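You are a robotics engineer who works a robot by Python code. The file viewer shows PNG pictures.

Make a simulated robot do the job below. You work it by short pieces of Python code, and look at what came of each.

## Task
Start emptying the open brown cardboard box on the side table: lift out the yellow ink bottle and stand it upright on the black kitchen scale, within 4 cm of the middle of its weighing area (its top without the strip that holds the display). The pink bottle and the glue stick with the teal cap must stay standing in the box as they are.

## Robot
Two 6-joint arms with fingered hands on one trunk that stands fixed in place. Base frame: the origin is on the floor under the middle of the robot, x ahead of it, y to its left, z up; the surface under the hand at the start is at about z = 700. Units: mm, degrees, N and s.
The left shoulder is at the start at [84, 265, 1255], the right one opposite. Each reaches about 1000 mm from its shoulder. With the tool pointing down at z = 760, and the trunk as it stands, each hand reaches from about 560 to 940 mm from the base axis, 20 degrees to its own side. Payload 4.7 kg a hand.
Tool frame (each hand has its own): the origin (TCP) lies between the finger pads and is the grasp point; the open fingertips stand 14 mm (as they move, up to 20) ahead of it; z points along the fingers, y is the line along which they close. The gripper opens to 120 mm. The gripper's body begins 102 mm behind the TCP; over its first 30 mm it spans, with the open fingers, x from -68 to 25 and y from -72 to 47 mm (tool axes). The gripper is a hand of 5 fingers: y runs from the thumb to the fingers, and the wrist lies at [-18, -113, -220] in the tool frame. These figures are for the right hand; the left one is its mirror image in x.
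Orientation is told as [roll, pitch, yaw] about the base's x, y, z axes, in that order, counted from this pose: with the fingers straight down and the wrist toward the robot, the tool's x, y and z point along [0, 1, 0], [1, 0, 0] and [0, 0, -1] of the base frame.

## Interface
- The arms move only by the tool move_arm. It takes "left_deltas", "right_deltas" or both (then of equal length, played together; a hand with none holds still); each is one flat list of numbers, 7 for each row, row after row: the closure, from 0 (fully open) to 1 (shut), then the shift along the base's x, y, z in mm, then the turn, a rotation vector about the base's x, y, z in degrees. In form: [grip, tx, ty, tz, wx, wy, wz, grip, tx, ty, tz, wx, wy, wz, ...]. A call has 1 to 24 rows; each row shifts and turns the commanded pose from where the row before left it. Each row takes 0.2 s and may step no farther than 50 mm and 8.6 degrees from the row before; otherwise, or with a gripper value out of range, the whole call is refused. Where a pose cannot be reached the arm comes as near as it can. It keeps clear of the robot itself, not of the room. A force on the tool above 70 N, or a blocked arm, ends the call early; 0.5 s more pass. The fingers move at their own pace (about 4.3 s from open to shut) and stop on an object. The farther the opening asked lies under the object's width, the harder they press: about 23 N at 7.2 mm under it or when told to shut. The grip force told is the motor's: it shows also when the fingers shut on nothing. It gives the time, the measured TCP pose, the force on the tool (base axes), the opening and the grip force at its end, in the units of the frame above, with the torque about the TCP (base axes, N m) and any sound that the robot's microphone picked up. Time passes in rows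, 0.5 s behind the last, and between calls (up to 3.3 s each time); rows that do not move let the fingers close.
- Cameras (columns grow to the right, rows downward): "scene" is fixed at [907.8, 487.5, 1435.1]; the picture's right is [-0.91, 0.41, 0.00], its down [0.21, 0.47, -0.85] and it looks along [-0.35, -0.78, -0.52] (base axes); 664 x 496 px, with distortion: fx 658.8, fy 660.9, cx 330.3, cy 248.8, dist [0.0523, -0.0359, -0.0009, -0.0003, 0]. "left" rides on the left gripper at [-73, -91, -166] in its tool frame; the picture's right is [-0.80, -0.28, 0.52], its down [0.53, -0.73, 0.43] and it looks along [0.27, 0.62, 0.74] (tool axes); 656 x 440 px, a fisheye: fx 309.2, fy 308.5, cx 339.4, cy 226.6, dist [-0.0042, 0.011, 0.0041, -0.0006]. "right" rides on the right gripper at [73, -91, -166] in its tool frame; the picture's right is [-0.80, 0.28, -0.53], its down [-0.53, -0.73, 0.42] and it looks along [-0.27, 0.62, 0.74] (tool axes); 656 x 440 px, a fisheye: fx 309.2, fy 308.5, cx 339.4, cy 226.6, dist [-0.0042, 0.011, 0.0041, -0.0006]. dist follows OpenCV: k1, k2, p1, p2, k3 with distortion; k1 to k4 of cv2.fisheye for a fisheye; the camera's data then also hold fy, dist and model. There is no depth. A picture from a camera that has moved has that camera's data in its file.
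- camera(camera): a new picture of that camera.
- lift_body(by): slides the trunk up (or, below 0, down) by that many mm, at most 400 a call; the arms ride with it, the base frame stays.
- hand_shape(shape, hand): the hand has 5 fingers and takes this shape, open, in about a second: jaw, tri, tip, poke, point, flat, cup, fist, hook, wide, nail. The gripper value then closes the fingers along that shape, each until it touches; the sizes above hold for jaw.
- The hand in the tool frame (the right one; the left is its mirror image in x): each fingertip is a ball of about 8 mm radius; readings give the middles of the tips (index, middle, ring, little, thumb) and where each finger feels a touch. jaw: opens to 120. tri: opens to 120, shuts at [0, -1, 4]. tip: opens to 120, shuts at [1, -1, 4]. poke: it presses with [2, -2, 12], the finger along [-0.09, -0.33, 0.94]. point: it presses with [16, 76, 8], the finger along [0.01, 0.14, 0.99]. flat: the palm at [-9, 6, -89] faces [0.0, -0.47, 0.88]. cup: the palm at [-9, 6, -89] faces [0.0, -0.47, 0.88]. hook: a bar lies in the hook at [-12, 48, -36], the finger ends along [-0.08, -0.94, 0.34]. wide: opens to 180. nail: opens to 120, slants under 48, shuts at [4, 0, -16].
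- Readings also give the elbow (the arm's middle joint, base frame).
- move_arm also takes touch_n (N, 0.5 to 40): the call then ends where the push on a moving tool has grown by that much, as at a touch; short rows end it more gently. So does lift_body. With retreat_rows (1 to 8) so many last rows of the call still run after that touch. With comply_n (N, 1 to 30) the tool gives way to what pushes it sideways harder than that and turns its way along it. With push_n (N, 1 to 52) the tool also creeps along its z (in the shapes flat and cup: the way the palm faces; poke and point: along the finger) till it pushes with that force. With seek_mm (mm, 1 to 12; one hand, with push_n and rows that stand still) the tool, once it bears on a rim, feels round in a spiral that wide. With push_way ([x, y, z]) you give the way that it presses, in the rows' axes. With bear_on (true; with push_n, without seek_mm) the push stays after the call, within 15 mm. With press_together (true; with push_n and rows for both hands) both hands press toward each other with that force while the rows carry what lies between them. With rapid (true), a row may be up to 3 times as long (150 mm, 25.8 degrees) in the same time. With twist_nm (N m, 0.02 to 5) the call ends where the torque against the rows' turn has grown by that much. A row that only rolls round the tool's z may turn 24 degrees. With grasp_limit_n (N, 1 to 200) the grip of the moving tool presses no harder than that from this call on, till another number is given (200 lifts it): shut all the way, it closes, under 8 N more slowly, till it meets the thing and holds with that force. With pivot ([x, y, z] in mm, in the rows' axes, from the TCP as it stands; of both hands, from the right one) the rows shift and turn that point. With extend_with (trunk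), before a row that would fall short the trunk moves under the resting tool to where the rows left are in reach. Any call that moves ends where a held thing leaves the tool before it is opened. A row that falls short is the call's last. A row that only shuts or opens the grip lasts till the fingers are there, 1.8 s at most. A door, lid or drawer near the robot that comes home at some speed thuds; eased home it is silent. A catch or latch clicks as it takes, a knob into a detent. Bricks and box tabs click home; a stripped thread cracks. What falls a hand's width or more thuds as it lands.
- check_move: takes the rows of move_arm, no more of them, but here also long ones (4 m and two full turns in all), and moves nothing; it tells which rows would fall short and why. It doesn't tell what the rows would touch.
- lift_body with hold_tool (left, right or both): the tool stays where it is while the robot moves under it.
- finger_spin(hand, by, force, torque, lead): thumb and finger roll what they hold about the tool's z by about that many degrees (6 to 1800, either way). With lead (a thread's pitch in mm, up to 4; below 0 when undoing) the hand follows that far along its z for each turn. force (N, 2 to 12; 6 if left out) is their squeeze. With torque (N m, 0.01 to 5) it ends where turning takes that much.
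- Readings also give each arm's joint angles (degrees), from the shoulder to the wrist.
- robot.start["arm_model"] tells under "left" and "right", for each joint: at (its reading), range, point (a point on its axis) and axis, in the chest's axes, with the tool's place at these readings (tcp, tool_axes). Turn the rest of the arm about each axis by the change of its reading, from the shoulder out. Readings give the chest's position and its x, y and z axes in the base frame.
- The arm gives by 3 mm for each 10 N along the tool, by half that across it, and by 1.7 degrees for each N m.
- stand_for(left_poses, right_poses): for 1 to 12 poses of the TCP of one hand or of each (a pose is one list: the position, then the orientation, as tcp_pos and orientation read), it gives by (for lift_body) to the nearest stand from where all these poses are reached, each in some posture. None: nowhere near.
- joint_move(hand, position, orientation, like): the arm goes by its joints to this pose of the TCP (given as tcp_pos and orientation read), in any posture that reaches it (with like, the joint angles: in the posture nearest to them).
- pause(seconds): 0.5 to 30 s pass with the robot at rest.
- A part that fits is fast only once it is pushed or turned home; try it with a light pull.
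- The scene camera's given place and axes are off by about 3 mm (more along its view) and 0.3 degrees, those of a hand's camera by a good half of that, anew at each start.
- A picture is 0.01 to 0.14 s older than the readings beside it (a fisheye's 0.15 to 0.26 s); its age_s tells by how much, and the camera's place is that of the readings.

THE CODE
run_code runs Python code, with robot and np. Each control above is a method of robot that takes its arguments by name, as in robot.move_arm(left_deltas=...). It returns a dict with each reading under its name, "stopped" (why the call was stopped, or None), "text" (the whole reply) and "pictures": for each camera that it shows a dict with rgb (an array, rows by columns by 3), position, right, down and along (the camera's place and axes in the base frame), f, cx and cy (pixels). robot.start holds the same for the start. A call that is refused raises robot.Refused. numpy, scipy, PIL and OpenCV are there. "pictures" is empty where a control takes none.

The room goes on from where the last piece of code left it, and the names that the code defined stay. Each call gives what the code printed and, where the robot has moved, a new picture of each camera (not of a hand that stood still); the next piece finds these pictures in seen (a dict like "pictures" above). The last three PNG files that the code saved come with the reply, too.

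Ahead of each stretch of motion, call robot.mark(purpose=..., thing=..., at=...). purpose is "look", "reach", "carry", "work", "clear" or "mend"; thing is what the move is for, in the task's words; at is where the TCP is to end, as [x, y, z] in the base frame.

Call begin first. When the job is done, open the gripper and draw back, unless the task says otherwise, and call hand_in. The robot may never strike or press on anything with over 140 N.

Request:
begin()

```text
The code runs in /workdir/runs/start0.
time: 0.0
left_tcp_pos: [728.2, 265.2, 941.7]
left_orientation: [0.2, 0.1, 0.0]
left_wrist_force: [-0.2, -0.1, 0.0]
left_wrist_torque: [-0.03, 0.01, 0.0]
left_width: 119.3
left_finger_force: 0.1
left_shape: jaw
left_fingertips: [[-6.0, 68.3, 4.2], [13.1, 68.0, 5.5], [33.0, 69.0, 0.0], [50.8, 67.0, -21.8], [0.2, -69.2, 2.9]]
left_joint angles: [38.0, 15.9, 0.0, 100.6, 12.6, -100.0, 12.8]
left_elbow: [370.7, 349.6, 949.9]
right_tcp_pos: [374.1, -458.8, 917.1]
right_orientation: [0.2, 0.1, 0.2]
right_wrist_force: [-0.5, 0.3, 0.6]
right_wrist_torque: [-0.01, 0.01, -0.01]
right_width: 119.5
right_finger_force: 0.1
right_shape: jaw
right_fingertips: [[6.4, 68.2, 3.8], [-12.5, 67.8, 4.3], [-33.5, 69.3, 1.1], [-50.5, 66.6, -21.8], [-0.5, -69.0, 2.3]]
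right_joint angles: [-25.1, 84.5, 0.0, 144.1, 36.1, -56.5, 60.1]
right_elbow: [20.5, -690.0, 1213.0]
trunk travel left (down, up): [-727.0, 213.0]
chest position: [3.3, -1.8, 1249.0]
chest axes: [[1.0, 0.0, -0.0031], [0.0, 1.0, 0.0013], [0.0031, -0.0013, 1.0]]
at 0 s; pictures: scene, right, left
```

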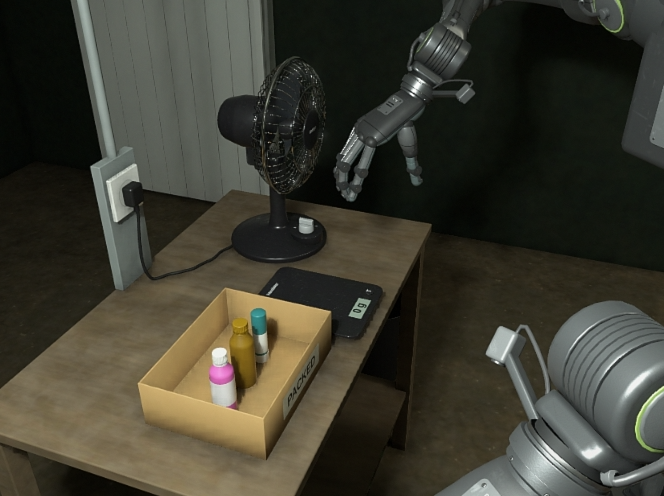

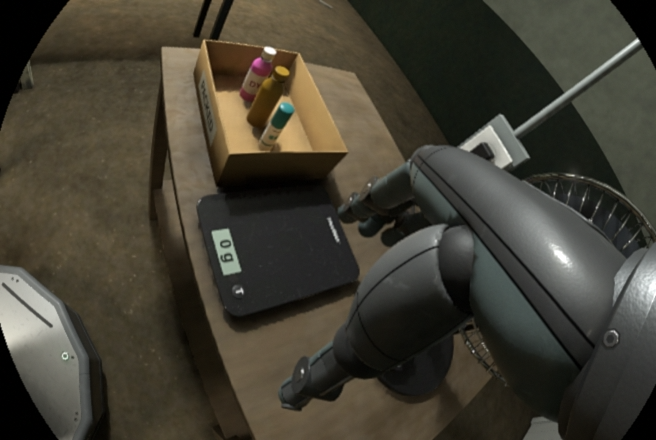

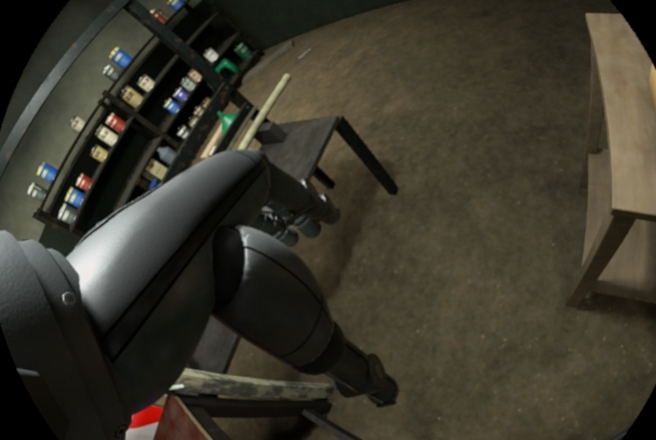

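```python
import cv2, json
from PIL import Image
S=robot.start
print(S.keys())
P0=S['pictures']
for k,p in P0.items():
    print(k,{a:b for a,b in p.items() if a!='rgb'})
print(S['arm_model'])
def crop(p,box,sc,name,grid=20):
    im=np.asarray(p['rgb']).astype(np.uint8)
    x0,y0,x1,y1=box
    c=cv2.resize(im[y0:y1,x0:x1],None,fx=sc,fy=sc,interpolation=cv2.INTER_CUBIC).copy()
    if grid:
        for x in range((x0//grid+1)*grid,x1,grid):
            X=int((x-x0+.5)*sc); cv2.line(c,(X,0),(X,8),(255,255,0),1); cv2.putText(c,str(x),(X-12,20),0,.4,(255,255,0),1)
        for y in range((y0//grid+1)*grid,y1,grid):
            Y=int((y-y0+.5)*sc); cv2.line(c,(0,Y),(8,Y),(255,255,0),1); cv2.putText(c,str(y),(10,Y+4),0,.4,(255,255,0),1)
    Image.fromarray(c).save(name)
crop(P0['scene'],(120,240,400,470),4,'a.png')
crop(P0['right'],(170,20,390,330),4,'b.png')
```

```text
dict_keys(['stopped', 'text', 'time', 'left_tcp_pos', 'left_orientation', 'left_wrist_force', 'left_wrist_torque', 'left_width', 'left_finger_force', 'left_shape', 'left_fingertips', 'left_joint angles', 'left_elbow', 'right_tcp_pos', 'right_orientation', 'right_wrist_force', 'right_wrist_torque', 'right_width', 'right_finger_force', 'right_shape', 'right_fingertips', 'right_joint angles', 'right_elbow', 'trunk travel left (down, up)', 'chest position', 'chest axes', 'pictures', 'arm_model'])
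scene {'position': array([ 907.8,  487.5, 1435.1]), 'right': array([-0.9113,  0.4117,  0.    ]), 'down': array([ 0.2136,  0.4727, -0.8549]), 'along': array([-0.352 , -0.7791, -0.5187]), 'f': 658.8, 'cx': 330.3, 'cy': 248.8, 'fy': 660.9, 'dist': array([ 0.0523, -0.0359, -0.0009, -0.0003,  0.    ]), 'model': 'radial', 'age_s': 0.105}
right {'position': array([ 281. , -387.3, 1084.6]), 'right': array([ 0.2816, -0.8044,  0.5229]), 'down': array([-0.7317, -0.5327, -0.4254]), 'along': array([ 0.6208, -0.2628, -0.7386]), 'f': 309.2, 'cx': 339.4, 'cy': 226.6, 'fy': 308.5, 'dist': array([-0.0042,  0.011 ,  0.0041, -0.0006]), 'model': 'fisheye', 'age_s': 0.177}
left {'position': array([ 636.6,  191.9, 1106.3]), 'right': array([-0.2796, -0.8032, -0.5258]), 'down': array([-0.7327,  0.5325, -0.4238]), 'along': array([ 0.6204,  0.2668, -0.7375]), 'f': 309.2, 'cx': 339.4, 'cy': 226.6, 'fy': 308.5, 'dist': array([-0.0042,  0.011 ,  0.0041, -0.0006]), 'model': 'fisheye', 'age_s': 0.227}
{'left': {'at': [38.04, 15.9, 0.0, 100.62, 12.55, -100.03, 12.8], 'range': [[-66.0, 170.0], [-23.0, 147.0], [0.0, 0.0], [2.0, 144.0], [-164.0, 164.0], [-115.0, 115.0], [-172.0, 172.0]], 'point': [[66.2, 193.0, 0.3], [79.9, 267.1, 4.8], [159.1, 294.0, -92.2], [369.4, 351.0, -299.4], [462.5, 333.9, -244.8], [608.4, 285.9, -85.0], [641.7, 285.8, -128.7]], 'axis': [[0.0009, -0.9557, -0.2942], [0.7857, -0.1813, 0.5914], [0.0, 0.0, 0.0], [-0.013, -0.9607, -0.2773], [-0.6583, 0.2169, -0.7208], [-0.1762, -0.9754, -0.1326], [-0.606, 0.0014, 0.7955]], 'slides': [False, False, False, False, False, False, False], 'tcp': [723.0, 267.6, -304.6], 'tool_axes': [[0.0001, 1.0, -0.0017], [1.0, 0.0, 0.0052], [0.0052, -0.0017, -1.0]]}, 'right': {'at': [-25.14, 84.53, 0.0, 144.12, 36.12, -56.5, 60.12], 'range': [[-66.0, 170.0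], [-23.0, 147.0], [0.0, 0.0], [2.0, 144.0], [-164.0, 164.0], [-115.0, 115.0], [-172.0, 172.0]], 'point': [[66.2, -189.6, 0.8], [56.7, -264.5, 2.9], [35.7, -390.6, -4.8], [16.2, -689.0, -35.6], [106.1, -635.5, -66.9], [253.3, -475.0, -108.6], [286.6, -474.9, -152.4]], 'axis': [[-0.0009, -0.9549, 0.2968], [-0.9065, 0.1261, 0.4029], [0.0, 0.0, 0.0], [0.3893, -0.12, 0.9133], [0.6638, 0.7239, -0.1878], [0.6909, -0.4974, 0.5247], [0.6052, 0.0009, -0.7961]], 'slides': [False, False, False, False, False, False, False], 'tcp': [367.6, -457.0, -328.4], 'tool_axes': [[-0.0012, 1.0, 0.0002], [1.0, 0.0012, 0.0042], [0.0042, 0.0002, -1.0]]}}
at 0 s; pictures: a.png, b.png
```

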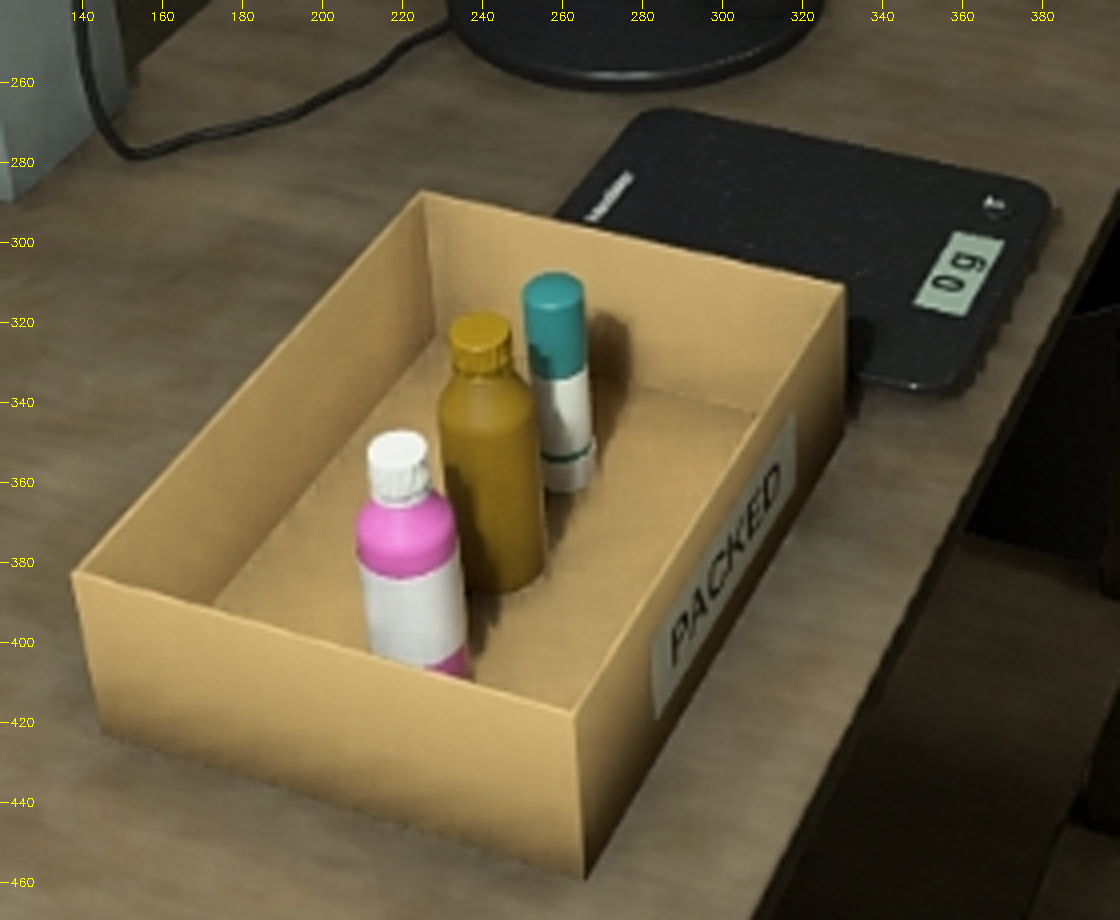

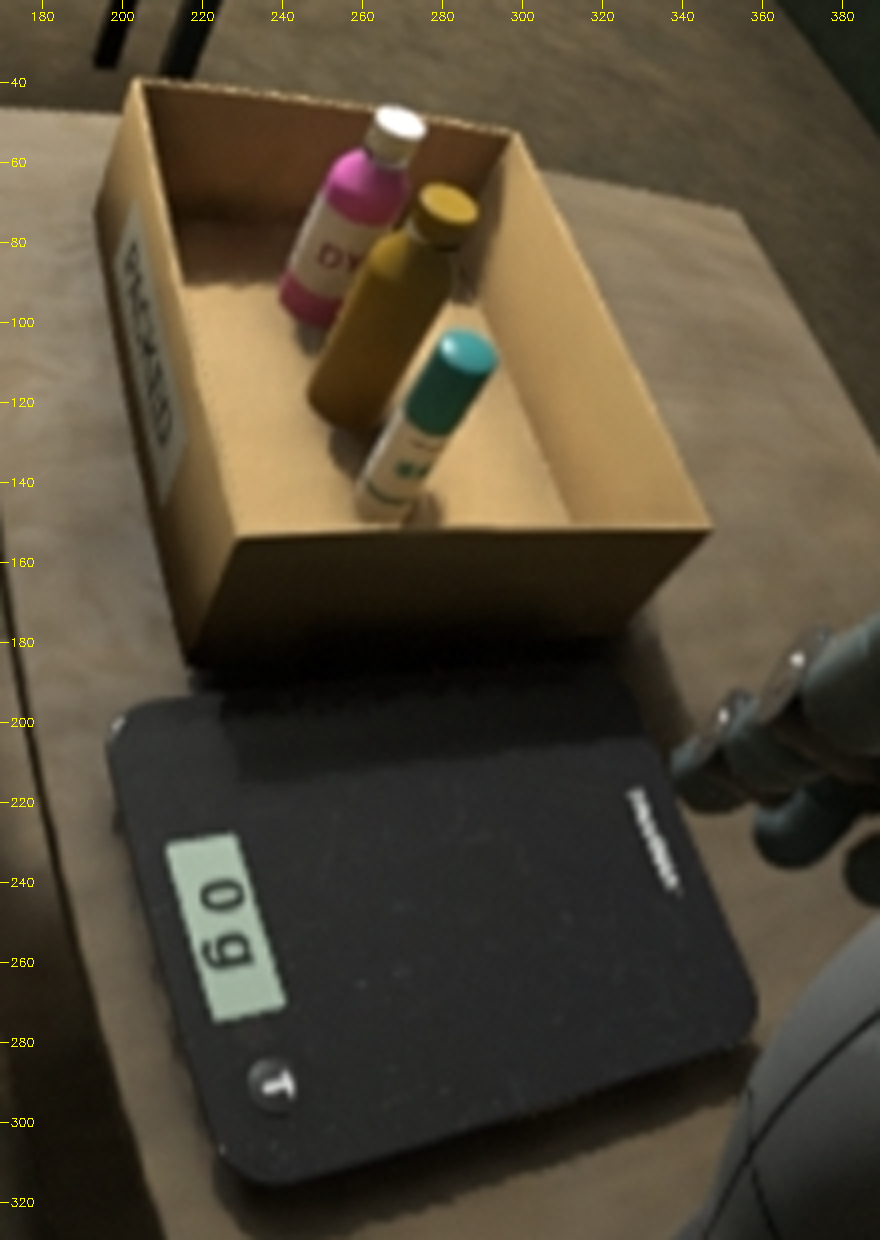

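```python
def Kof(p): return np.array([[p['f'],0,p['cx']],[0,p['fy'],p['cy']],[0,0,1.]])
def Rof(p): return np.array([p['right'],p['down'],p['along']])
def ray(p,uv):
    a=np.array([[uv]],float)
    if p['model']=='fisheye': n=cv2.fisheye.undistortPoints(a,Kof(p),np.array(p['dist']))[0,0]
    else: n=cv2.undistortPoints(a,Kof(p),np.array(p['dist']))[0,0]
    d=Rof(p).T@np.array([n[0],n[1],1]); return np.array(p['position']),d/np.linalg.norm(d)
def proj(p,X):
    X=np.atleast_2d(np.array(X,float)); c=(X-p['position'])@Rof(p).T
    if p['model']=='fisheye': u=cv2.fisheye.projectPoints(c[None],np.zeros(3),np.zeros(3),Kof(p),np.array(p['dist']))[0]
    else: u=cv2.projectPoints(c,np.zeros(3),np.zeros(3),Kof(p),np.array(p['dist']))[0]
    return u.reshape(-1,2)
def onz(p,uv,z):
    o,d=ray(p,uv); return o+d*(z-o[2])/d[2]
def tri(*obs):
    A=np.zeros((3,3));b=np.zeros(3);rs=[ray(p,uv) for p,uv in obs]
    for o,d in rs:
        M=np.eye(3)-np.outer(d,d);A+=M;b+=M@o
    X=np.linalg.solve(A,b)
    return X.round(1),[round(np.linalg.norm(np.cross(X-o,d)),1) for o,d in rs]
sc,rc=P0['scene'],P0['right']
a=lambda x,y:(120+x/4-.5,240+y/4-.5)
b=lambda x,y:(170+x/4-.5,20+y/4-.5)
pts={'ycap':((480,328),(448,204)),'pcap':((398,448),(400,123)),'gcap':((553,288),(467,351)),
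'box near-left(x small,y small)':((843,287),(238,538)),'box far-ysmall':((423,191),(712,528)),'box near ybig':((574,713),(137,79)),'box far ybig':((74,574),(516,132)),
'boxbot near ysmall':((845,432),(188,662)),'boxbot near ybig':((585,880),(96,212)),
'T':((994,204),(274,1085)),'d1':((955,232),(286,1005)),'d2':((1004,240),(215,1021)),'d3':((965,316),(166,845)),'d4':((914,305),(234,833)),'logo':((630,174),(676,890))}
for k,(u,v) in pts.items(): print(k,tri((sc,a(*u)),(rc,b(*v))))
```

```text
ycap (array([ 703.9, -298.9,  820.3]), [np.float64(0.1), np.float64(0.1)])
pcap (array([ 749.9, -252.5,  813.2]), [np.float64(0.1), np.float64(0.1)])
gcap (array([ 661.4, -342. ,  796.8]), [np.float64(0.1), np.float64(0.1)])
box near-left(x small,y small) (array([ 541.9, -321.5,  774.3]), [np.float64(0.5), np.float64(0.5)])
box far-ysmall (array([ 682.6, -461.9,  776.3]), [np.float64(1.4), np.float64(1.4)])
box near ybig (array([ 725. , -136.9,  778.3]), [np.float64(0.3), np.float64(0.3)])
box far ybig (array([ 866. , -276.5,  778.4]), [np.float64(0.9), np.float64(0.9)])
boxbot near ysmall (array([ 542. , -321. ,  697.7]), [np.float64(0.3), np.float64(0.3)])
boxbot near ybig (array([ 725.7, -136.2,  698.8]), [np.float64(0.0), np.float64(0.0)])
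T (array([ 415.1, -425.3,  713.8]), [np.float64(1.3), np.float64(1.3)])
d1 (array([ 441.2, -416.3,  711.4]), [np.float64(0.4), np.float64(0.4)])
d2 (array([ 423.6, -399.1,  712.6]), [np.float64(0.9), np.float64(0.9)])
d3 (array([ 466.7, -355.2,  712.5]), [np.float64(0.2), np.float64(0.2)])
d4 (array([ 484.2, -372.1,  712.6]), [np.float64(0.0), np.float64(0.0)])
logo (array([ 564.9, -526.5,  712.2]), [np.float64(1.5), np.float64(1.5)])
at 0 s; pictures: none, as the robot has not moved
```

```python
crop(sc,(200,295,285,420),9,'a.png',10)
crop(sc,(190,40,400,290),4,'b.png')
U=np.array([1,1,0])/2**.5; V=np.array([1,-1,0])/2**.5
for n,uv in dict(e1=(108,750),e2=(215,1150),e3=(290,1183),e4=(735,1043),e5=(755,995),e6=(625,690),e7=(140,702),e8=(200,695),d1=(286,1005),d2=(215,1021),d3=(166,845),d4=(234,833)).items():
    X=onz(rc,b(*uv),712.5); print(n,X.round(1),round(X@U,1),round(X@V,1))
for n,uv in dict(e1=(555,215),e2=(635,118),e3=(680,108),e4=(1025,180),e5=(1050,205),e6=(965,372),e7=(925,388),e8=(860,378)).items():
    X=onz(sc,a(*uv),712.5); print(n,X.round(1),round(X@U,1),round(X@V,1))
print('fan base',onz(sc,(279,236),712),onz(sc,(232,238),712),onz(sc,(326,238),712))
crop(rc,(360,100,656,440),3,'c.png')
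```

```text
e1 [ 484.4 -320.1  712.5] 116.2 568.9
e2 [ 386.  -417.6  712.5] -22.3 568.2
e3 [ 388.6 -442.8  712.5] -38.3 587.9
e4 [ 518.9 -572.4  712.5] -37.8 771.7
e5 [ 543.2 -574.6  712.5] -22.2 790.4
e6 [ 641.1 -474.4  712.5] 117.9 788.7
e7 [ 507.2 -318.8  712.5] 133.2 584.1
e8 [ 523.3 -334.6  712.5] 133.5 606.6
d1 [ 440.5 -416.   712.5] 17.3 605.6
d2 [ 422.9 -398.5  712.5] 17.2 580.8
d3 [ 466.5 -355.1  712.5] 78.7 580.9
d4 [ 484.2 -372.1  712.5] 79.3 605.5
e1 [ 609.2 -506.2  712.5] 72.9 788.7
e2 [ 545.1 -569.8  712.5] -17.5 788.3
e3 [ 521.1 -569.1  712.5] -34.0 770.9
e4 [ 391.9 -440.2  712.5] -34.1 588.3
e5 [ 390.8 -416.5  712.5] -18.2 570.9
e6 [ 484.7 -319.6  712.5] 116.7 568.8
e7 [ 505.5 -316.9  712.5] 133.3 581.5
e8 [ 528.3 -334.7  712.5] 136.8 610.2
fan base [ 497.10860141 -693.71770344  712.        ] [ 593.08999    -727.52176214  712.        ] [ 407.02950742 -643.58917009  712.        ]
at 0 s; pictures: a.png, b.png, c.png
```

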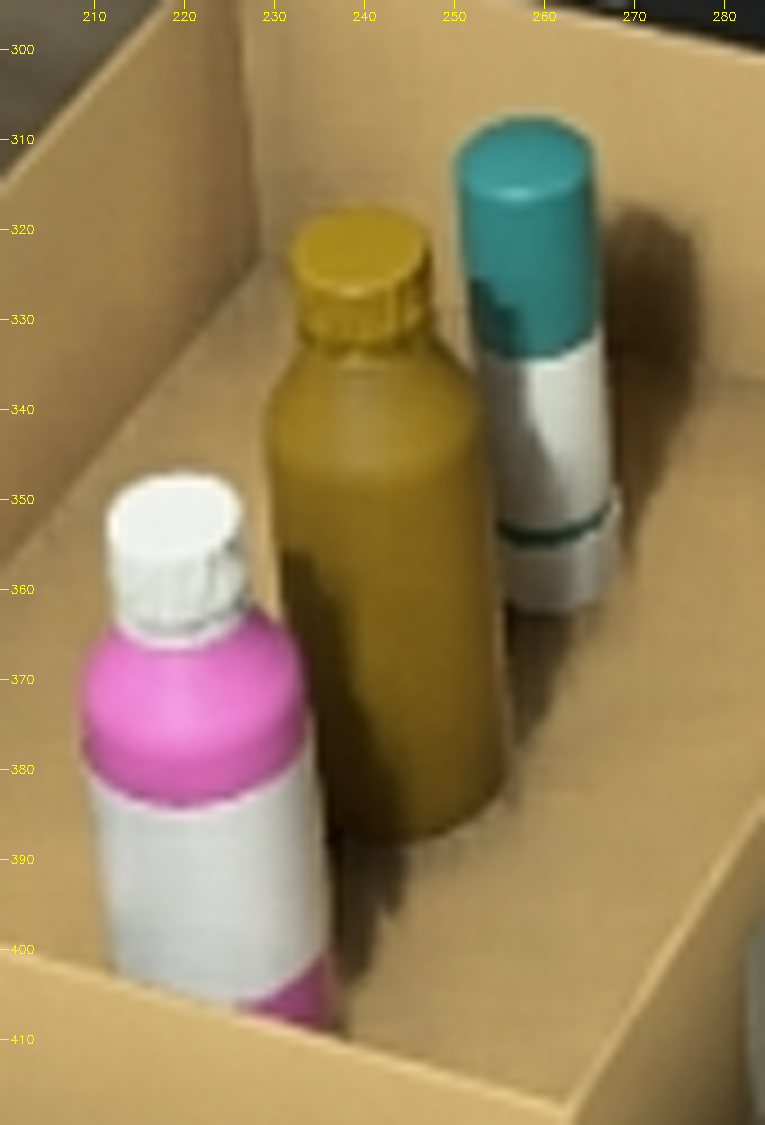

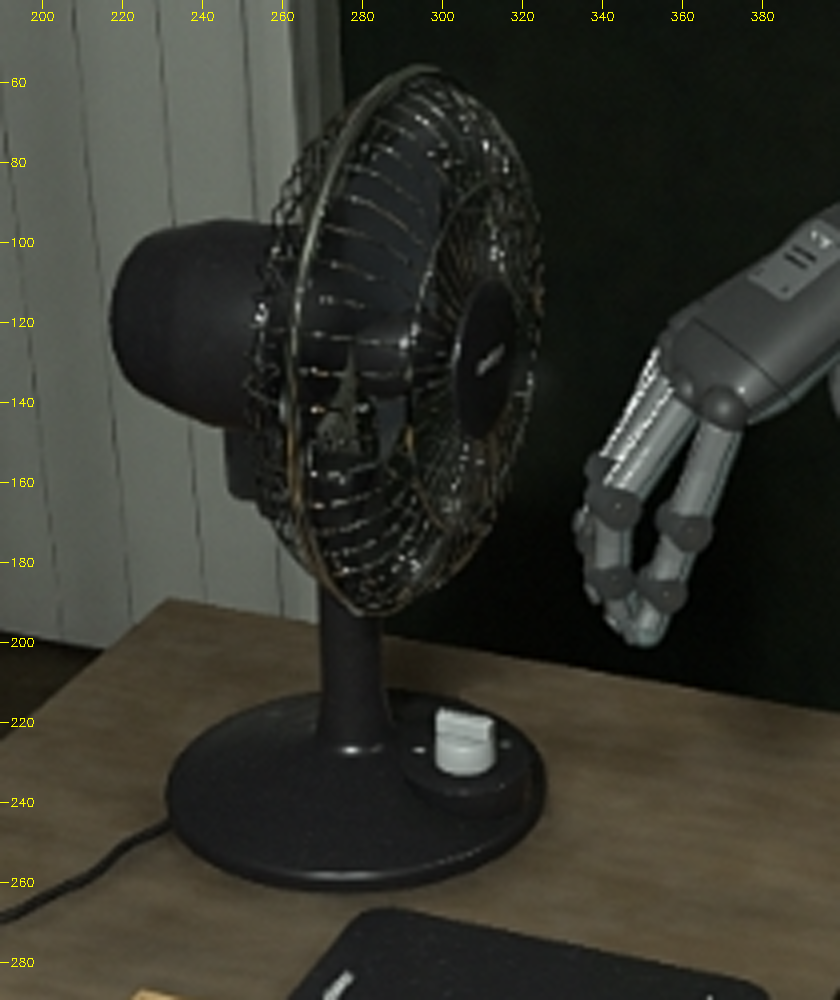

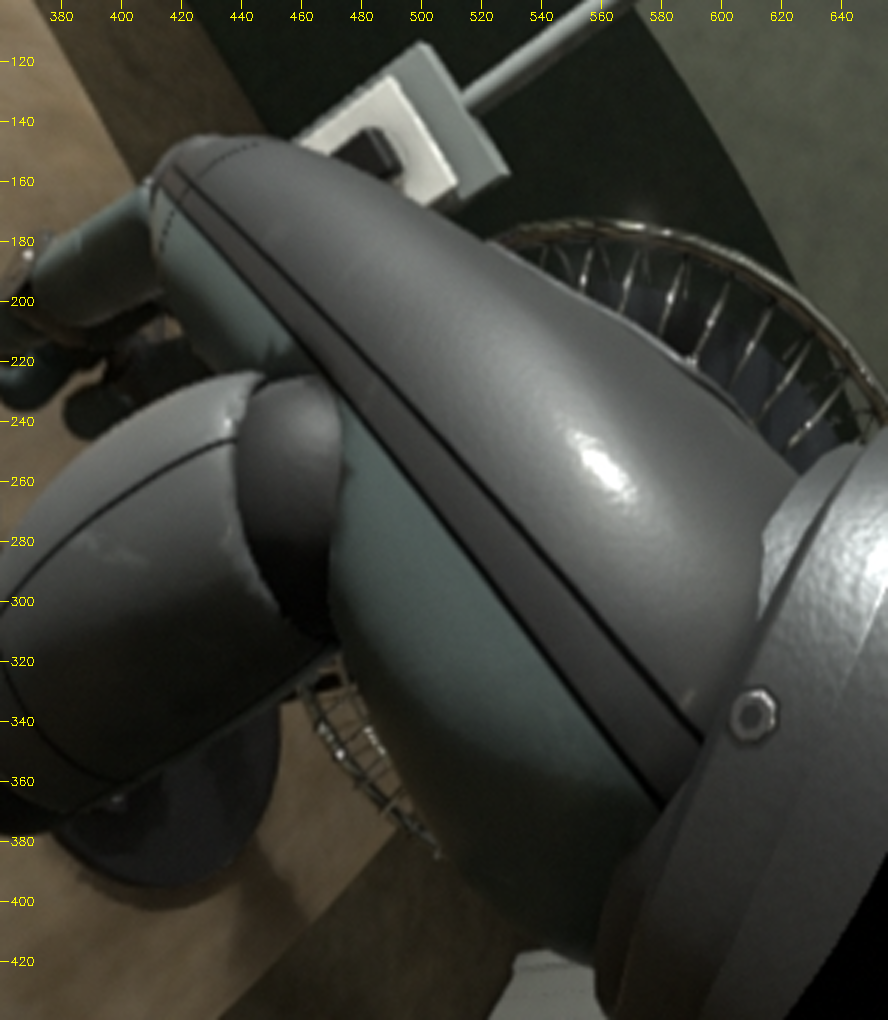

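```python
from scipy.optimize import least_squares
from scipy.spatial.transform import Rotation as Rot
f=lambda x,y:(190+x/4-.5,40+y/4-.5); g=lambda x,y:(360+x/3-.5,100+y/3-.5)
rimS=[f(*p) for p in [(425,70),(380,88),(340,150),(312,230),(296,330),(292,430),(303,520),(335,590),(368,612)]]
rimR=[g(*p) for p in [(500,243),(560,227),(630,226),(700,243),(780,285),(850,355),(880,398)]]
def res(q):
    c=q[:3];r=q[3];n=np.array([np.cos(q[4])*np.cos(q[5]),np.sin(q[4])*np.cos(q[5]),np.sin(q[5])])
    e1=np.cross(n,[0,0,1]);e1/=np.linalg.norm(e1);e2=np.cross(n,e1)
    t=np.linspace(0,2*np.pi,2000);C=c+r*(np.outer(np.cos(t),e1)+np.outer(np.sin(t),e2))
    out=[]
    for p,L in((sc,rimS),(rc,rimR)):
        for uv in L:
            o,d=ray(p,uv);out.append(np.linalg.norm(np.cross(C-o,d),axis=1).min())
    return out
r=least_squares(res,[475,-670,940,130,np.radians(140),0],x_scale=[10,10,10,10,.1,.1],diff_step=1e-3)
print(r.x[:4],np.degrees(r.x[4:]),np.round(r.fun,1)); fan=r.x
def overlay(p,box,s,circles,name):
    im=np.asarray(p['rgb']).astype(np.uint8);x0,y0,x1,y1=box
    c=cv2.resize(im[y0:y1,x0:x1],None,fx=s,fy=s,interpolation=cv2.INTER_CUBIC).copy()
    t=np.linspace(0,2*np.pi,40)
    for (x,y,z,r) in circles:
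        u=proj(p,np.c_[x+r*np.cos(t),y+r*np.sin(t),z+0*t]);u=((u-[x0,y0]+.5)*s).astype(np.int32)
        cv2.polylines(c,[u],True,(0,255,0),1)
    Image.fromarray(c).save(name)
def bot(x,y,z=700): return [(x,y,z+120,11.5),(x,y,z+107,11.5),(x,y,z+86,19.5),(x,y,z+1,19.5)]
cs=bot(704,-299)+[(661.4,-342,796,12.5),(661.4,-342,701,12.5),(750,-252.5,813,11),(750,-252.5,778,18.5)]
overlay(sc,(200,295,285,420),8,cs,'a.png');overlay(rc,(225,35,320,160),8,cs,'b.png')
print(robot.check_move(right_deltas=[0,332,162,-50,0,0,-45, 0,0,0,-95,0,0,0, 0,0,0,130,0,0,0, 0,-175,-162,0,0,0,0, 0,0,0,-118,0,0,0])['text'])
```

```text
[ 455.81107255 -681.88303587  962.45674439  135.5147923 ] [131.54013554   0.6084593 ] [3.9 1.6 1.4 0.5 1.2 1.1 0.1 0.8 0.4 2.7 0.6 0.7 1.1 1.4 0.7 0.9]
right hand would fall short: row 4 (row 4: joint 5 at its end (1 is at the shoulder); short by 119.0 mm and 0.0 degrees; another posture of the arm reaches the last pose; with extend_with the robot looks for a place from which the rows are in reach)
right fingertips at the last pose, as now bent (base frame): [[582.0, -502.0, 782.0], [568.0, -516.0, 781.0], [554.0, -531.0, 786.0], [540.0, -542.0, 808.0], [480.0, -410.0, 783.0]]
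at 0 s; pictures: scene, a.png, b.png
```

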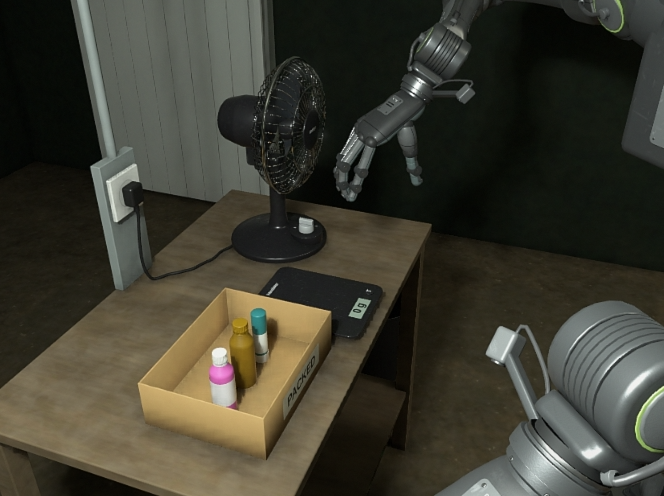

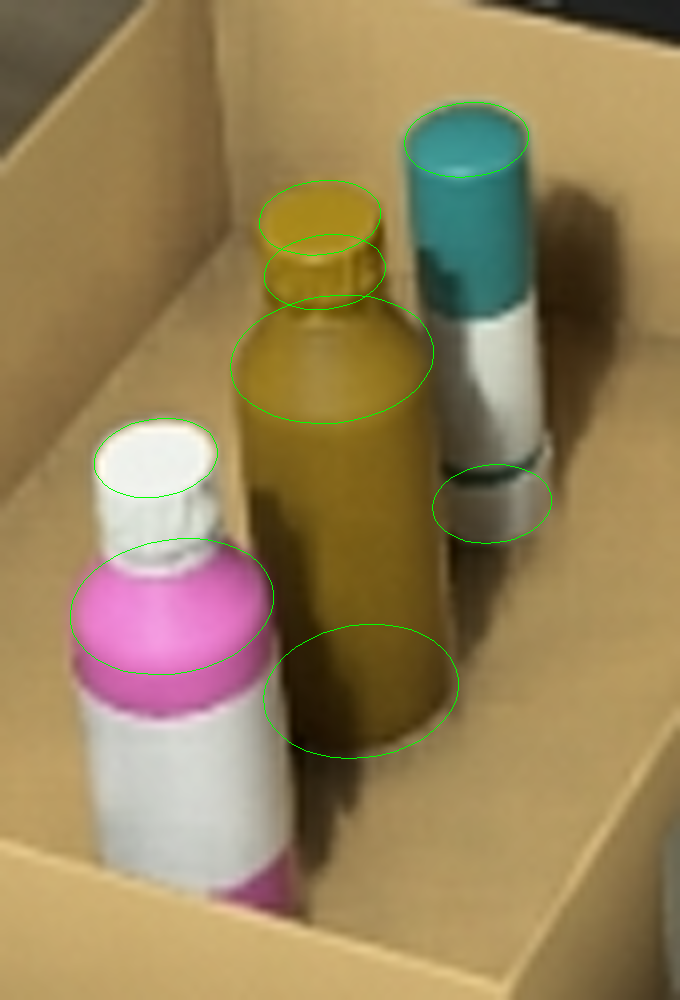

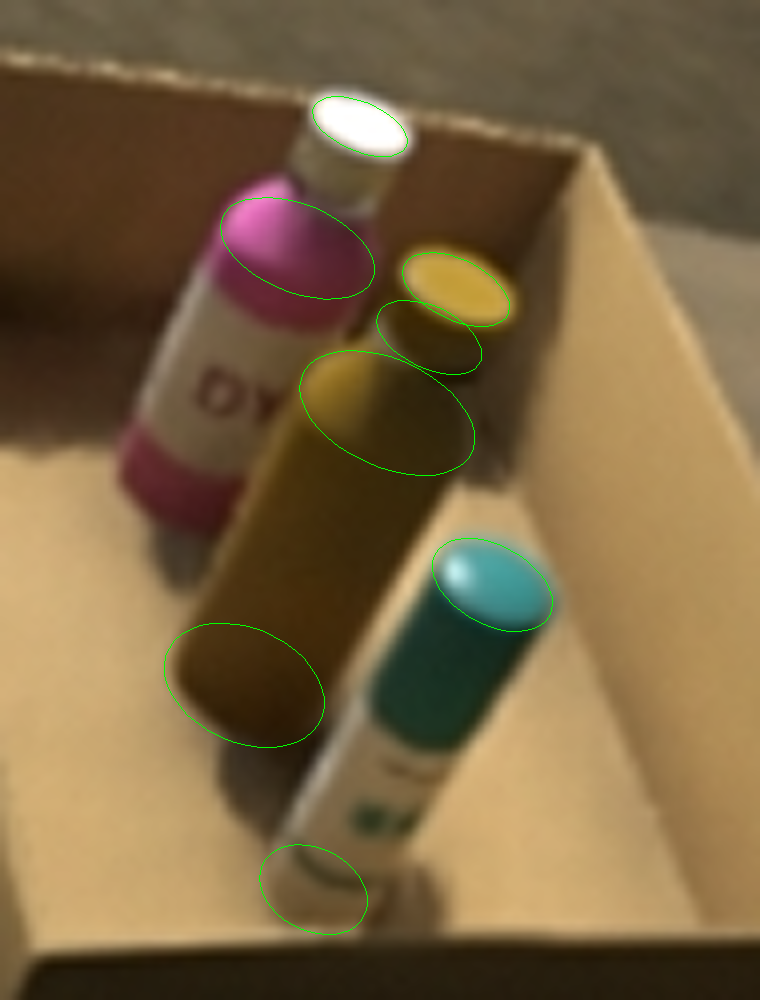

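```python
AM=S['arm_model']['right'];CP=np.array(S['chest position']);CA=np.array(S['chest axes']).T
R0=np.array([[0,1,0],[1,0,0],[0,0,-1.]]).T
def Rori(o): return Rot.from_euler('xyz',o,degrees=True).as_matrix()@R0
def fk(q,dz=0):
    R=np.eye(3);t=np.zeros(3);pts=[]
    for i in range(7):
        p=np.array(AM['point'][i]);ax=np.array(AM['axis'][i]);pts.append(CA@(R@p+t)+CP+[0,0,dz])
        if i==2: continue
        Ri=Rot.from_rotvec(ax/np.linalg.norm(ax)*np.radians(q[i]-AM['at'][i])).as_matrix()
        t=R@(p-Ri@p)+t;R=R@Ri
    return CA@(R@np.array(AM['tcp'])+t)+CP+[0,0,dz],CA@R@np.array(AM['tool_axes']).T,np.array(pts)
idx=[0,1,3,4,5,6]
def ik(p,o,q0,dz=0):
    Rt=Rori(o)
    def e(x):
        q=np.zeros(7);q[idx]=x;P,R,_=fk(q,dz);return np.r_[P-p,300*Rot.from_matrix(R@Rt.T).as_rotvec()]
    r=least_squares(e,np.array(q0,float)[idx]);q=np.zeros(7);q[idx]=r.x;return q,np.linalg.norm(r.fun)
def follow(wps,q,dz=0,n=5):
    for (p0,o0),(p1,o1) in zip(wps[:-1],wps[1:]):
        for s in np.linspace(0,1,n+1)[1:]:
            p=np.array(p0)*(1-s)+np.array(p1)*s;o=np.array(o0)*(1-s)+np.array(o1)*s
            q,e=ik(p,o,q,dz);pt=fk(q,dz)[2];print(p.round(),o.round(),q[idx].round(),round(e,1),'elb',pt[3].round(),'wr',pt[5].round())
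        print()
    return q
print(fk(AM['at'])[:2])
follow([([374,-459,917],[0,0,0]),([706,-297,870],[0,0,-45]),([706,-297,772],[0,0,-45]),([706,-297,895],[0,0,-45]),([531,-459,895],[0,0,-45]),([531,-459,783],[0,0,-45])],AM['at'],n=3)
```

```text
(array([ 369.88196, -458.37308,  918.86634]), array([[-0.00119938,  1.00001302,  0.0011    ],
       [ 0.99999974,  0.00119454,  0.0015    ],
       [ 0.00150372,  0.00110156, -1.00001276]]))
[ 485. -405.  901.] [  0.   0. -15.] [   7.   40.  137.   26. -103.   41.] 0.0 elb [ 150. -541.  930.] wr [ 371. -393. 1122.]
[ 595. -351.  886.] [  0.   0. -30.] [  21.   17.  121.   -3. -110.   33.] 0.0 elb [ 261. -379.  880.] wr [ 488. -310. 1106.]
[ 706. -297.  870.] [  0.   0. -45.] [  34.    6.   96.  -22. -104.   43.] 0.0 elb [ 343. -284.  914.] wr [ 613. -229. 1090.]

[ 706. -297.  837.] [  0.   0. -45.] [ 32.   5.  94. -22. -99.  44.] 0.0 elb [ 329. -280.  903.] wr [ 613. -229. 1058.]
[ 706. -297.  805.] [  0.   0. -45.] [ 30.   4.  91. -23. -95.  46.] 0.0 elb [ 316. -277.  895.] wr [ 613. -229. 1025.]
[ 706. -297.  772.] [  0.   0. -45.] [ 28.   4.  87. -23. -90.  47.] 0.0 elb [ 306. -274.  888.] wr [ 613. -229.  992.]

[ 706. -297.  813.] [  0.   0. -45.] [ 30.   4.  91. -23. -96.  45.] 0.0 elb [ 319. -277.  897.] wr [ 613. -229. 1033.]
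[ 706. -297.  854.] [  0.   0. -45.] [  33.    5.   95.  -22. -102.   44.] 0.0 elb [ 336. -282.  908.] wr [ 613. -229. 1074.]
[ 706. -297.  895.] [  0.   0. -45.] [  36.    7.   98.  -21. -107.   42.] 0.0 elb [ 354. -287.  923.] wr [ 613. -229. 1115.]

[ 648. -351.  895.] [  0.   0. -45.] [  29.   13.  110.  -15. -112.   41.] 0.0 elb [ 314. -344.  902.] wr [ 555. -283. 1115.]
[ 589. -405.  895.] [  0.   0. -45.] [  22.   23.  119.   -5. -115.   45.] 0.0 elb [ 266. -418.  897.] wr [ 497. -337. 1115.]
[ 531. -459.  895.] [  0.   0. -45.] [  14.   35.  126.    8. -114.   54.] 0.0 elb [ 203. -506.  919.] wr [ 438. -391. 1115.]

[ 531. -459.  858.] [  0.   0. -45.] [  11.   32.  124.    4. -109.   52.] 0.0 elb [ 181. -487.  899.] wr [ 438. -391. 1078.]
[ 531. -459.  820.] [  0.   0. -45.] [   8.   29.  120.    1. -103.   50.] 0.0 elb [ 162. -469.  883.] wr [ 438. -391. 1041.]
[ 531. -459.  783.] [  0.   0. -45.] [  6.  26. 117.  -2. -97.  49.] 0.0 elb [ 145. -451.  870.] wr [ 438. -391. 1003.]
at 0 s; pictures: none, as the robot has not moved
```

```python
robot.mark(purpose='reach',thing='yellow ink bottle',at=[706,-297,772])
r=robot.hand_shape(shape='tri',hand='right');print(r['text'])
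print(robot.check_move(right_deltas=[0.33,332,162,-55,0,0,-45, 0.33,0,0,-90,0,0,0])['text'])
print(robot.check_move(right_deltas=[0.33,332,162,-55,0,0,-45, 0.33,0,0,-90,0,0,0, .7,0,0,115,0,0,0, .7,-30,-55,5,0,0,0, .7,-90,-70,-15,0,0,0, .7,-55,-37,-45,0,0,0,.7,0,0,-50,0,0,0])['text'])
```

```text
time: 0.9
left_tcp_pos: [729.7, 264.8, 940.8]
left_orientation: [0.2, 0.1, 0.0]
left_wrist_force: [-0.4, 0.5, -0.4]
left_wrist_torque: [-0.02, -0.01, -0.02]
left_width: 119.3
left_finger_force: 0.0
left_shape: jaw
left_fingertips: [[-6.0, 68.3, 4.2], [13.1, 68.0, 5.5], [33.0, 69.0, 0.0], [50.8, 67.0, -21.8], [0.2, -69.2, 2.9]]
left_joint angles: [38.1, 15.8, 0.0, 100.6, 12.4, -100.1, 12.7]
left_elbow: [376.1, 349.1, 950.3]
right_tcp_pos: [374.3, -458.9, 917.5]
right_orientation: [0.2, 0.2, 0.2]
right_wrist_force: [0.3, -0.5, 0.0]
right_wrist_torque: [-0.08, 0.01, 0.01]
right_width: 118.4
right_finger_force: 0.1
right_shape: tri
right_fingertips: [[10.2, 68.4, 4.3], [-11.5, 67.5, 5.1], [-30.1, -8.3, -64.7], [-42.8, -11.1, -66.3], [-0.9, -68.8, 2.3]]
right_joint angles: [-25.1, 84.6, 0.0, 144.1, 36.3, -56.5, 60.2]
right_elbow: [17.1, -689.8, 1213.8]
trunk travel left (down, up): [-727.0, 213.0]
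chest position: [3.2, -1.8, 1249.0]
chest axes: [[1.0, 0.0, -0.003], [0.0, 1.0, 0.0013], [0.003, -0.0013, 1.0]]
every row is in reach
right fingertips at the last pose, as now bent (base frame): [[759.0, -338.0, 770.0], [744.0, -353.0, 769.0], [676.0, -312.0, 838.0], [666.0, -320.0, 840.0], [655.0, -248.0, 772.0]]
every row is in reach
right fingertips at the last pose, as now bent (base frame): [[584.0, -500.0, 780.0], [569.0, -515.0, 779.0], [501.0, -474.0, 848.0], [491.0, -482.0, 850.0], [480.0, -410.0, 782.0]]
at 1 s; pictures: scene
```

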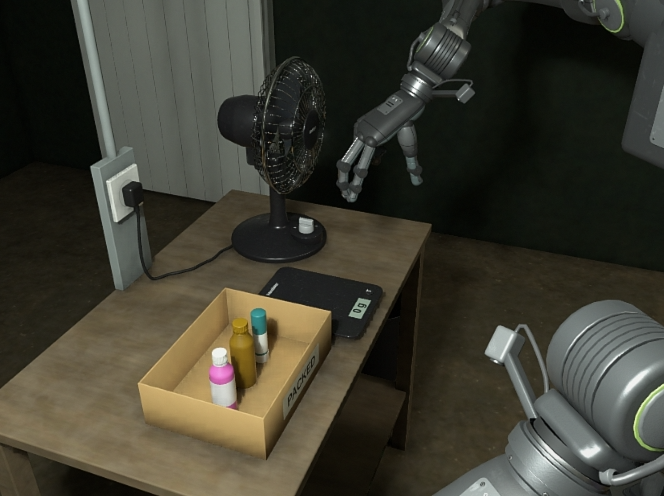

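```python
p=robot.camera(camera='scene')['pictures']['scene']; ph=robot.camera(camera='right')['pictures']['right']
def T2B(r,X): return np.array(r['right_tcp_pos'])+np.atleast_2d(X)@Rori(r['right_orientation']).T
def marks(p,box,s,X,name,gain=1.5):
    im=np.clip(np.asarray(p['rgb'])*gain,0,255).astype(np.uint8);x0,y0,x1,y1=box
    c=cv2.resize(im[y0:y1,x0:x1],None,fx=s,fy=s,interpolation=cv2.INTER_CUBIC).copy()
    for i,u in enumerate(((proj(p,X)-[x0,y0]+.5)*s).astype(int)):
        cv2.circle(c,tuple(map(int,u)),3,(0,255,0),-1);cv2.putText(c,str(i),(int(u[0])+5,int(u[1])),0,.45,(255,255,0),1)
    Image.fromarray(c).save(name)
X=T2B(r,np.r_[r['right_fingertips'],[[-50,30,-23],[-50,0,-23],[-50,30,-45],[0,0,0],[0,0,-46]]])
marks(p,(320,90,440,210),8,X,'a.png');marks(ph,(260,120,520,420),3,X,'b.png')
```

```text
at 1 s; pictures: a.png, b.png
```

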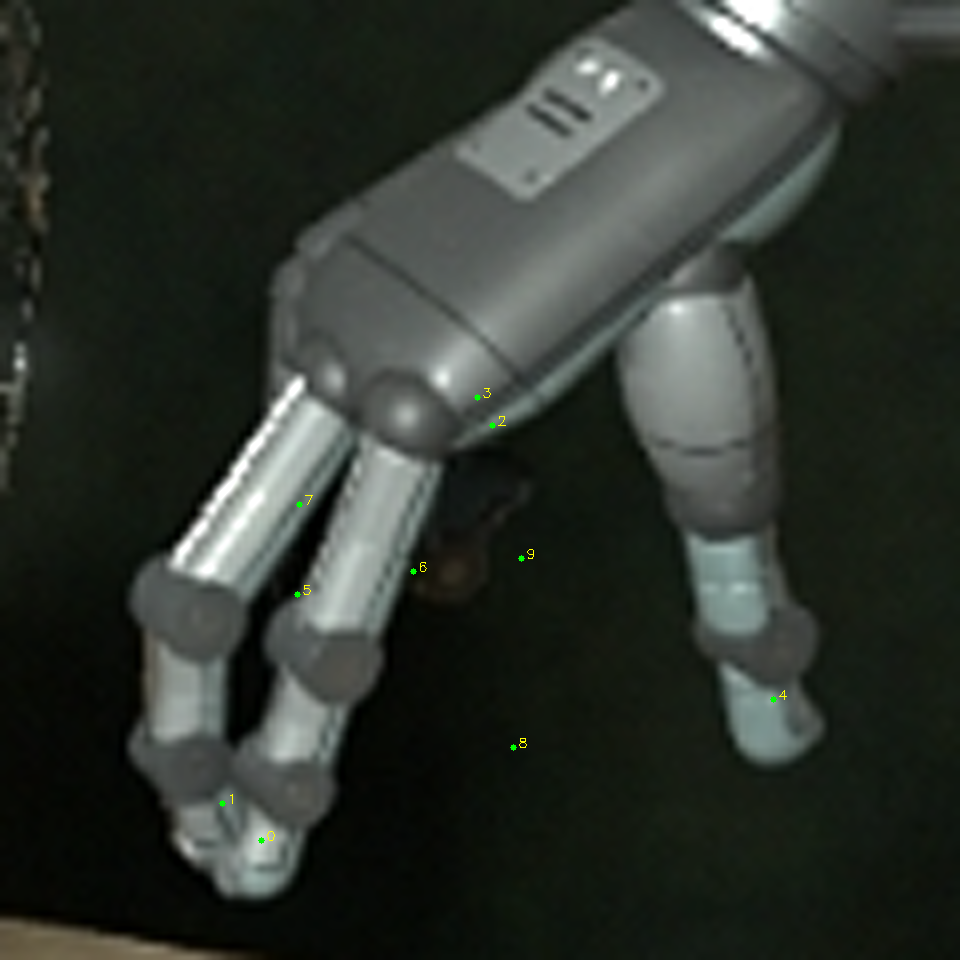

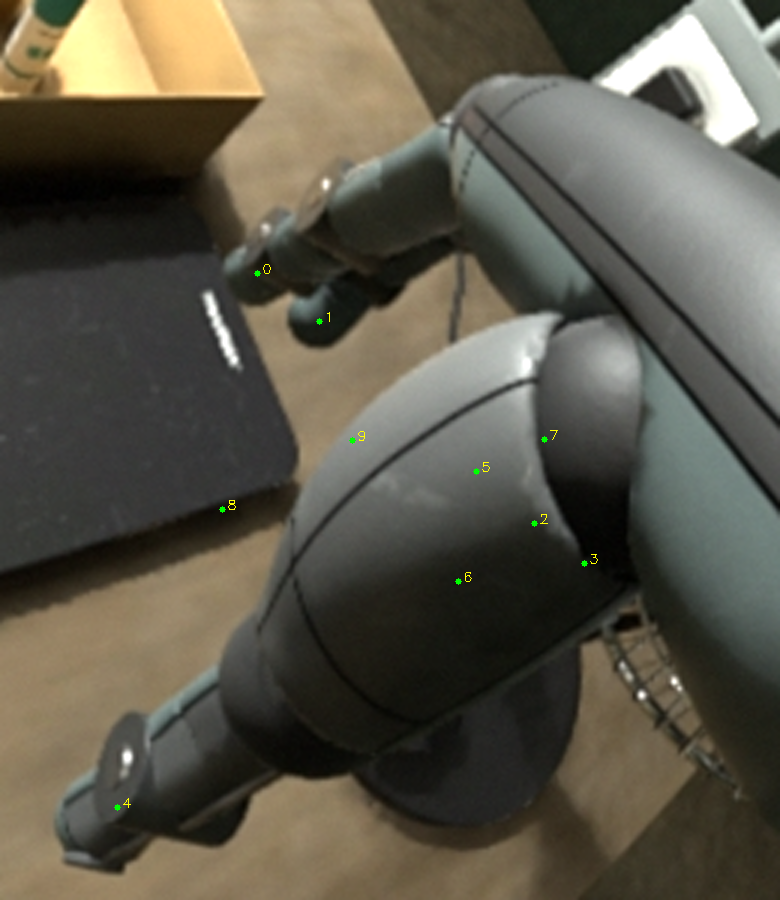

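```python
from scipy.interpolate import PchipInterpolator
def path(wps,n,g0,g1,rot=(0,0,0)):
    W=np.array(wps,float);L=np.r_[0,np.cumsum(np.linalg.norm(np.diff(W,axis=0),axis=1))];L/=L[-1]
    t=np.linspace(0,1,n+1);s=.35*t+.65*(1-np.cos(np.pi*t))/2
    P=PchipInterpolator(L,W)(s);rows=[]
    for i in range(n): rows.append(np.r_[g0+(g1-g0)*t[i+1],P[i+1]-P[i],np.array(rot)*(s[i+1]-s[i])])
    rows=np.array(rows);print('max step',np.linalg.norm(rows[:,1:4],axis=1).max().round(1))
    return [float(v) for v in rows.ravel()]
def show(r): print('\n'.join(l for l in r['text'].split('\n') if not l.startswith('left')),'\nstopped',r['stopped'])
rot=Rot.from_matrix(Rori([0,0,-45])@Rori(r['right_orientation']).T).as_rotvec(degrees=True)
rows=path([r['right_tcp_pos'],[560,-365,885],[704,-299,852]],12,0,.33,rot)
print(robot.check_move(right_deltas=rows)['text'])
r=robot.move_arm(right_deltas=rows);show(r)
```

```text
max step 42.2
every row is in reach
right fingertips at the last pose, as now bent (base frame): [[757.0, -340.0, 850.0], [742.0, -355.0, 849.0], [674.0, -313.0, 918.0], [664.0, -321.0, 920.0], [653.0, -250.0, 852.0]]
time: 4.8
right_tcp_pos: [702.7, -300.7, 854.2]
right_orientation: [-0.3, 0.1, -45.0]
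right_wrist_force: [0.1, -0.4, 0.3]
right_wrist_torque: [0.02, 0.02, -0.03]
right_width: 80.9
right_finger_force: 0.1
right_shape: tri
right_fingertips: [[10.2, 49.2, 4.8], [-10.2, 49.1, 4.9], [-29.0, -8.2, -66.0], [-44.2, -10.5, -72.3], [-0.3, -49.9, 2.6]]
right_joint angles: [32.0, 5.7, 0.0, 96.8, -21.8, -102.4, 43.0]
right_elbow: [329.2, -282.9, 909.1]
right joints allow a turn about the tool's z of: [30.0, -160.0]
trunk travel left (down, up): [-727.0, 213.0]
chest position: [6.4, 0.7, 1249.6]
chest axes: [[1.0, 0.0, -0.0046], [0.0, 1.0, -0.0002], [0.0046, 0.0002, 1.0]] 
stopped None
at 5 s; pictures: scene, right
```

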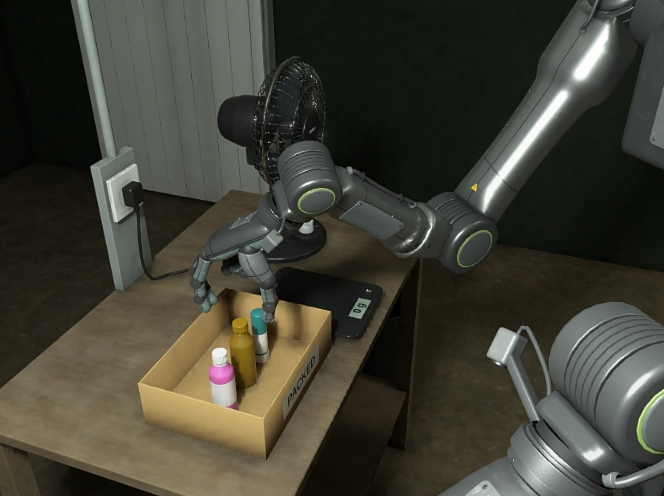

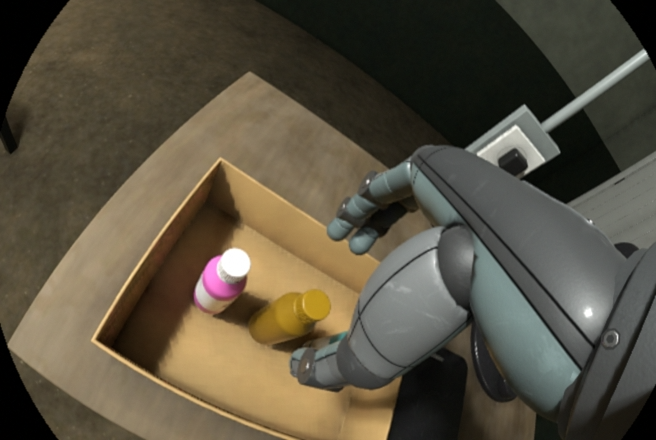

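```python
s1,h1=seen['scene'],seen['right']
overlay(h1,(180,220,380,380),6,cs,'a.png')
X=T2B(r,np.r_[r['right_fingertips'],[[0,0,0],[-48,0,-18],[-60,0,-18],[0,0,-41]]])
marks(s1,(175,215,305,400),6,X,'b.png',1.3)
```

```text
at 5 s; pictures: a.png, b.png
```

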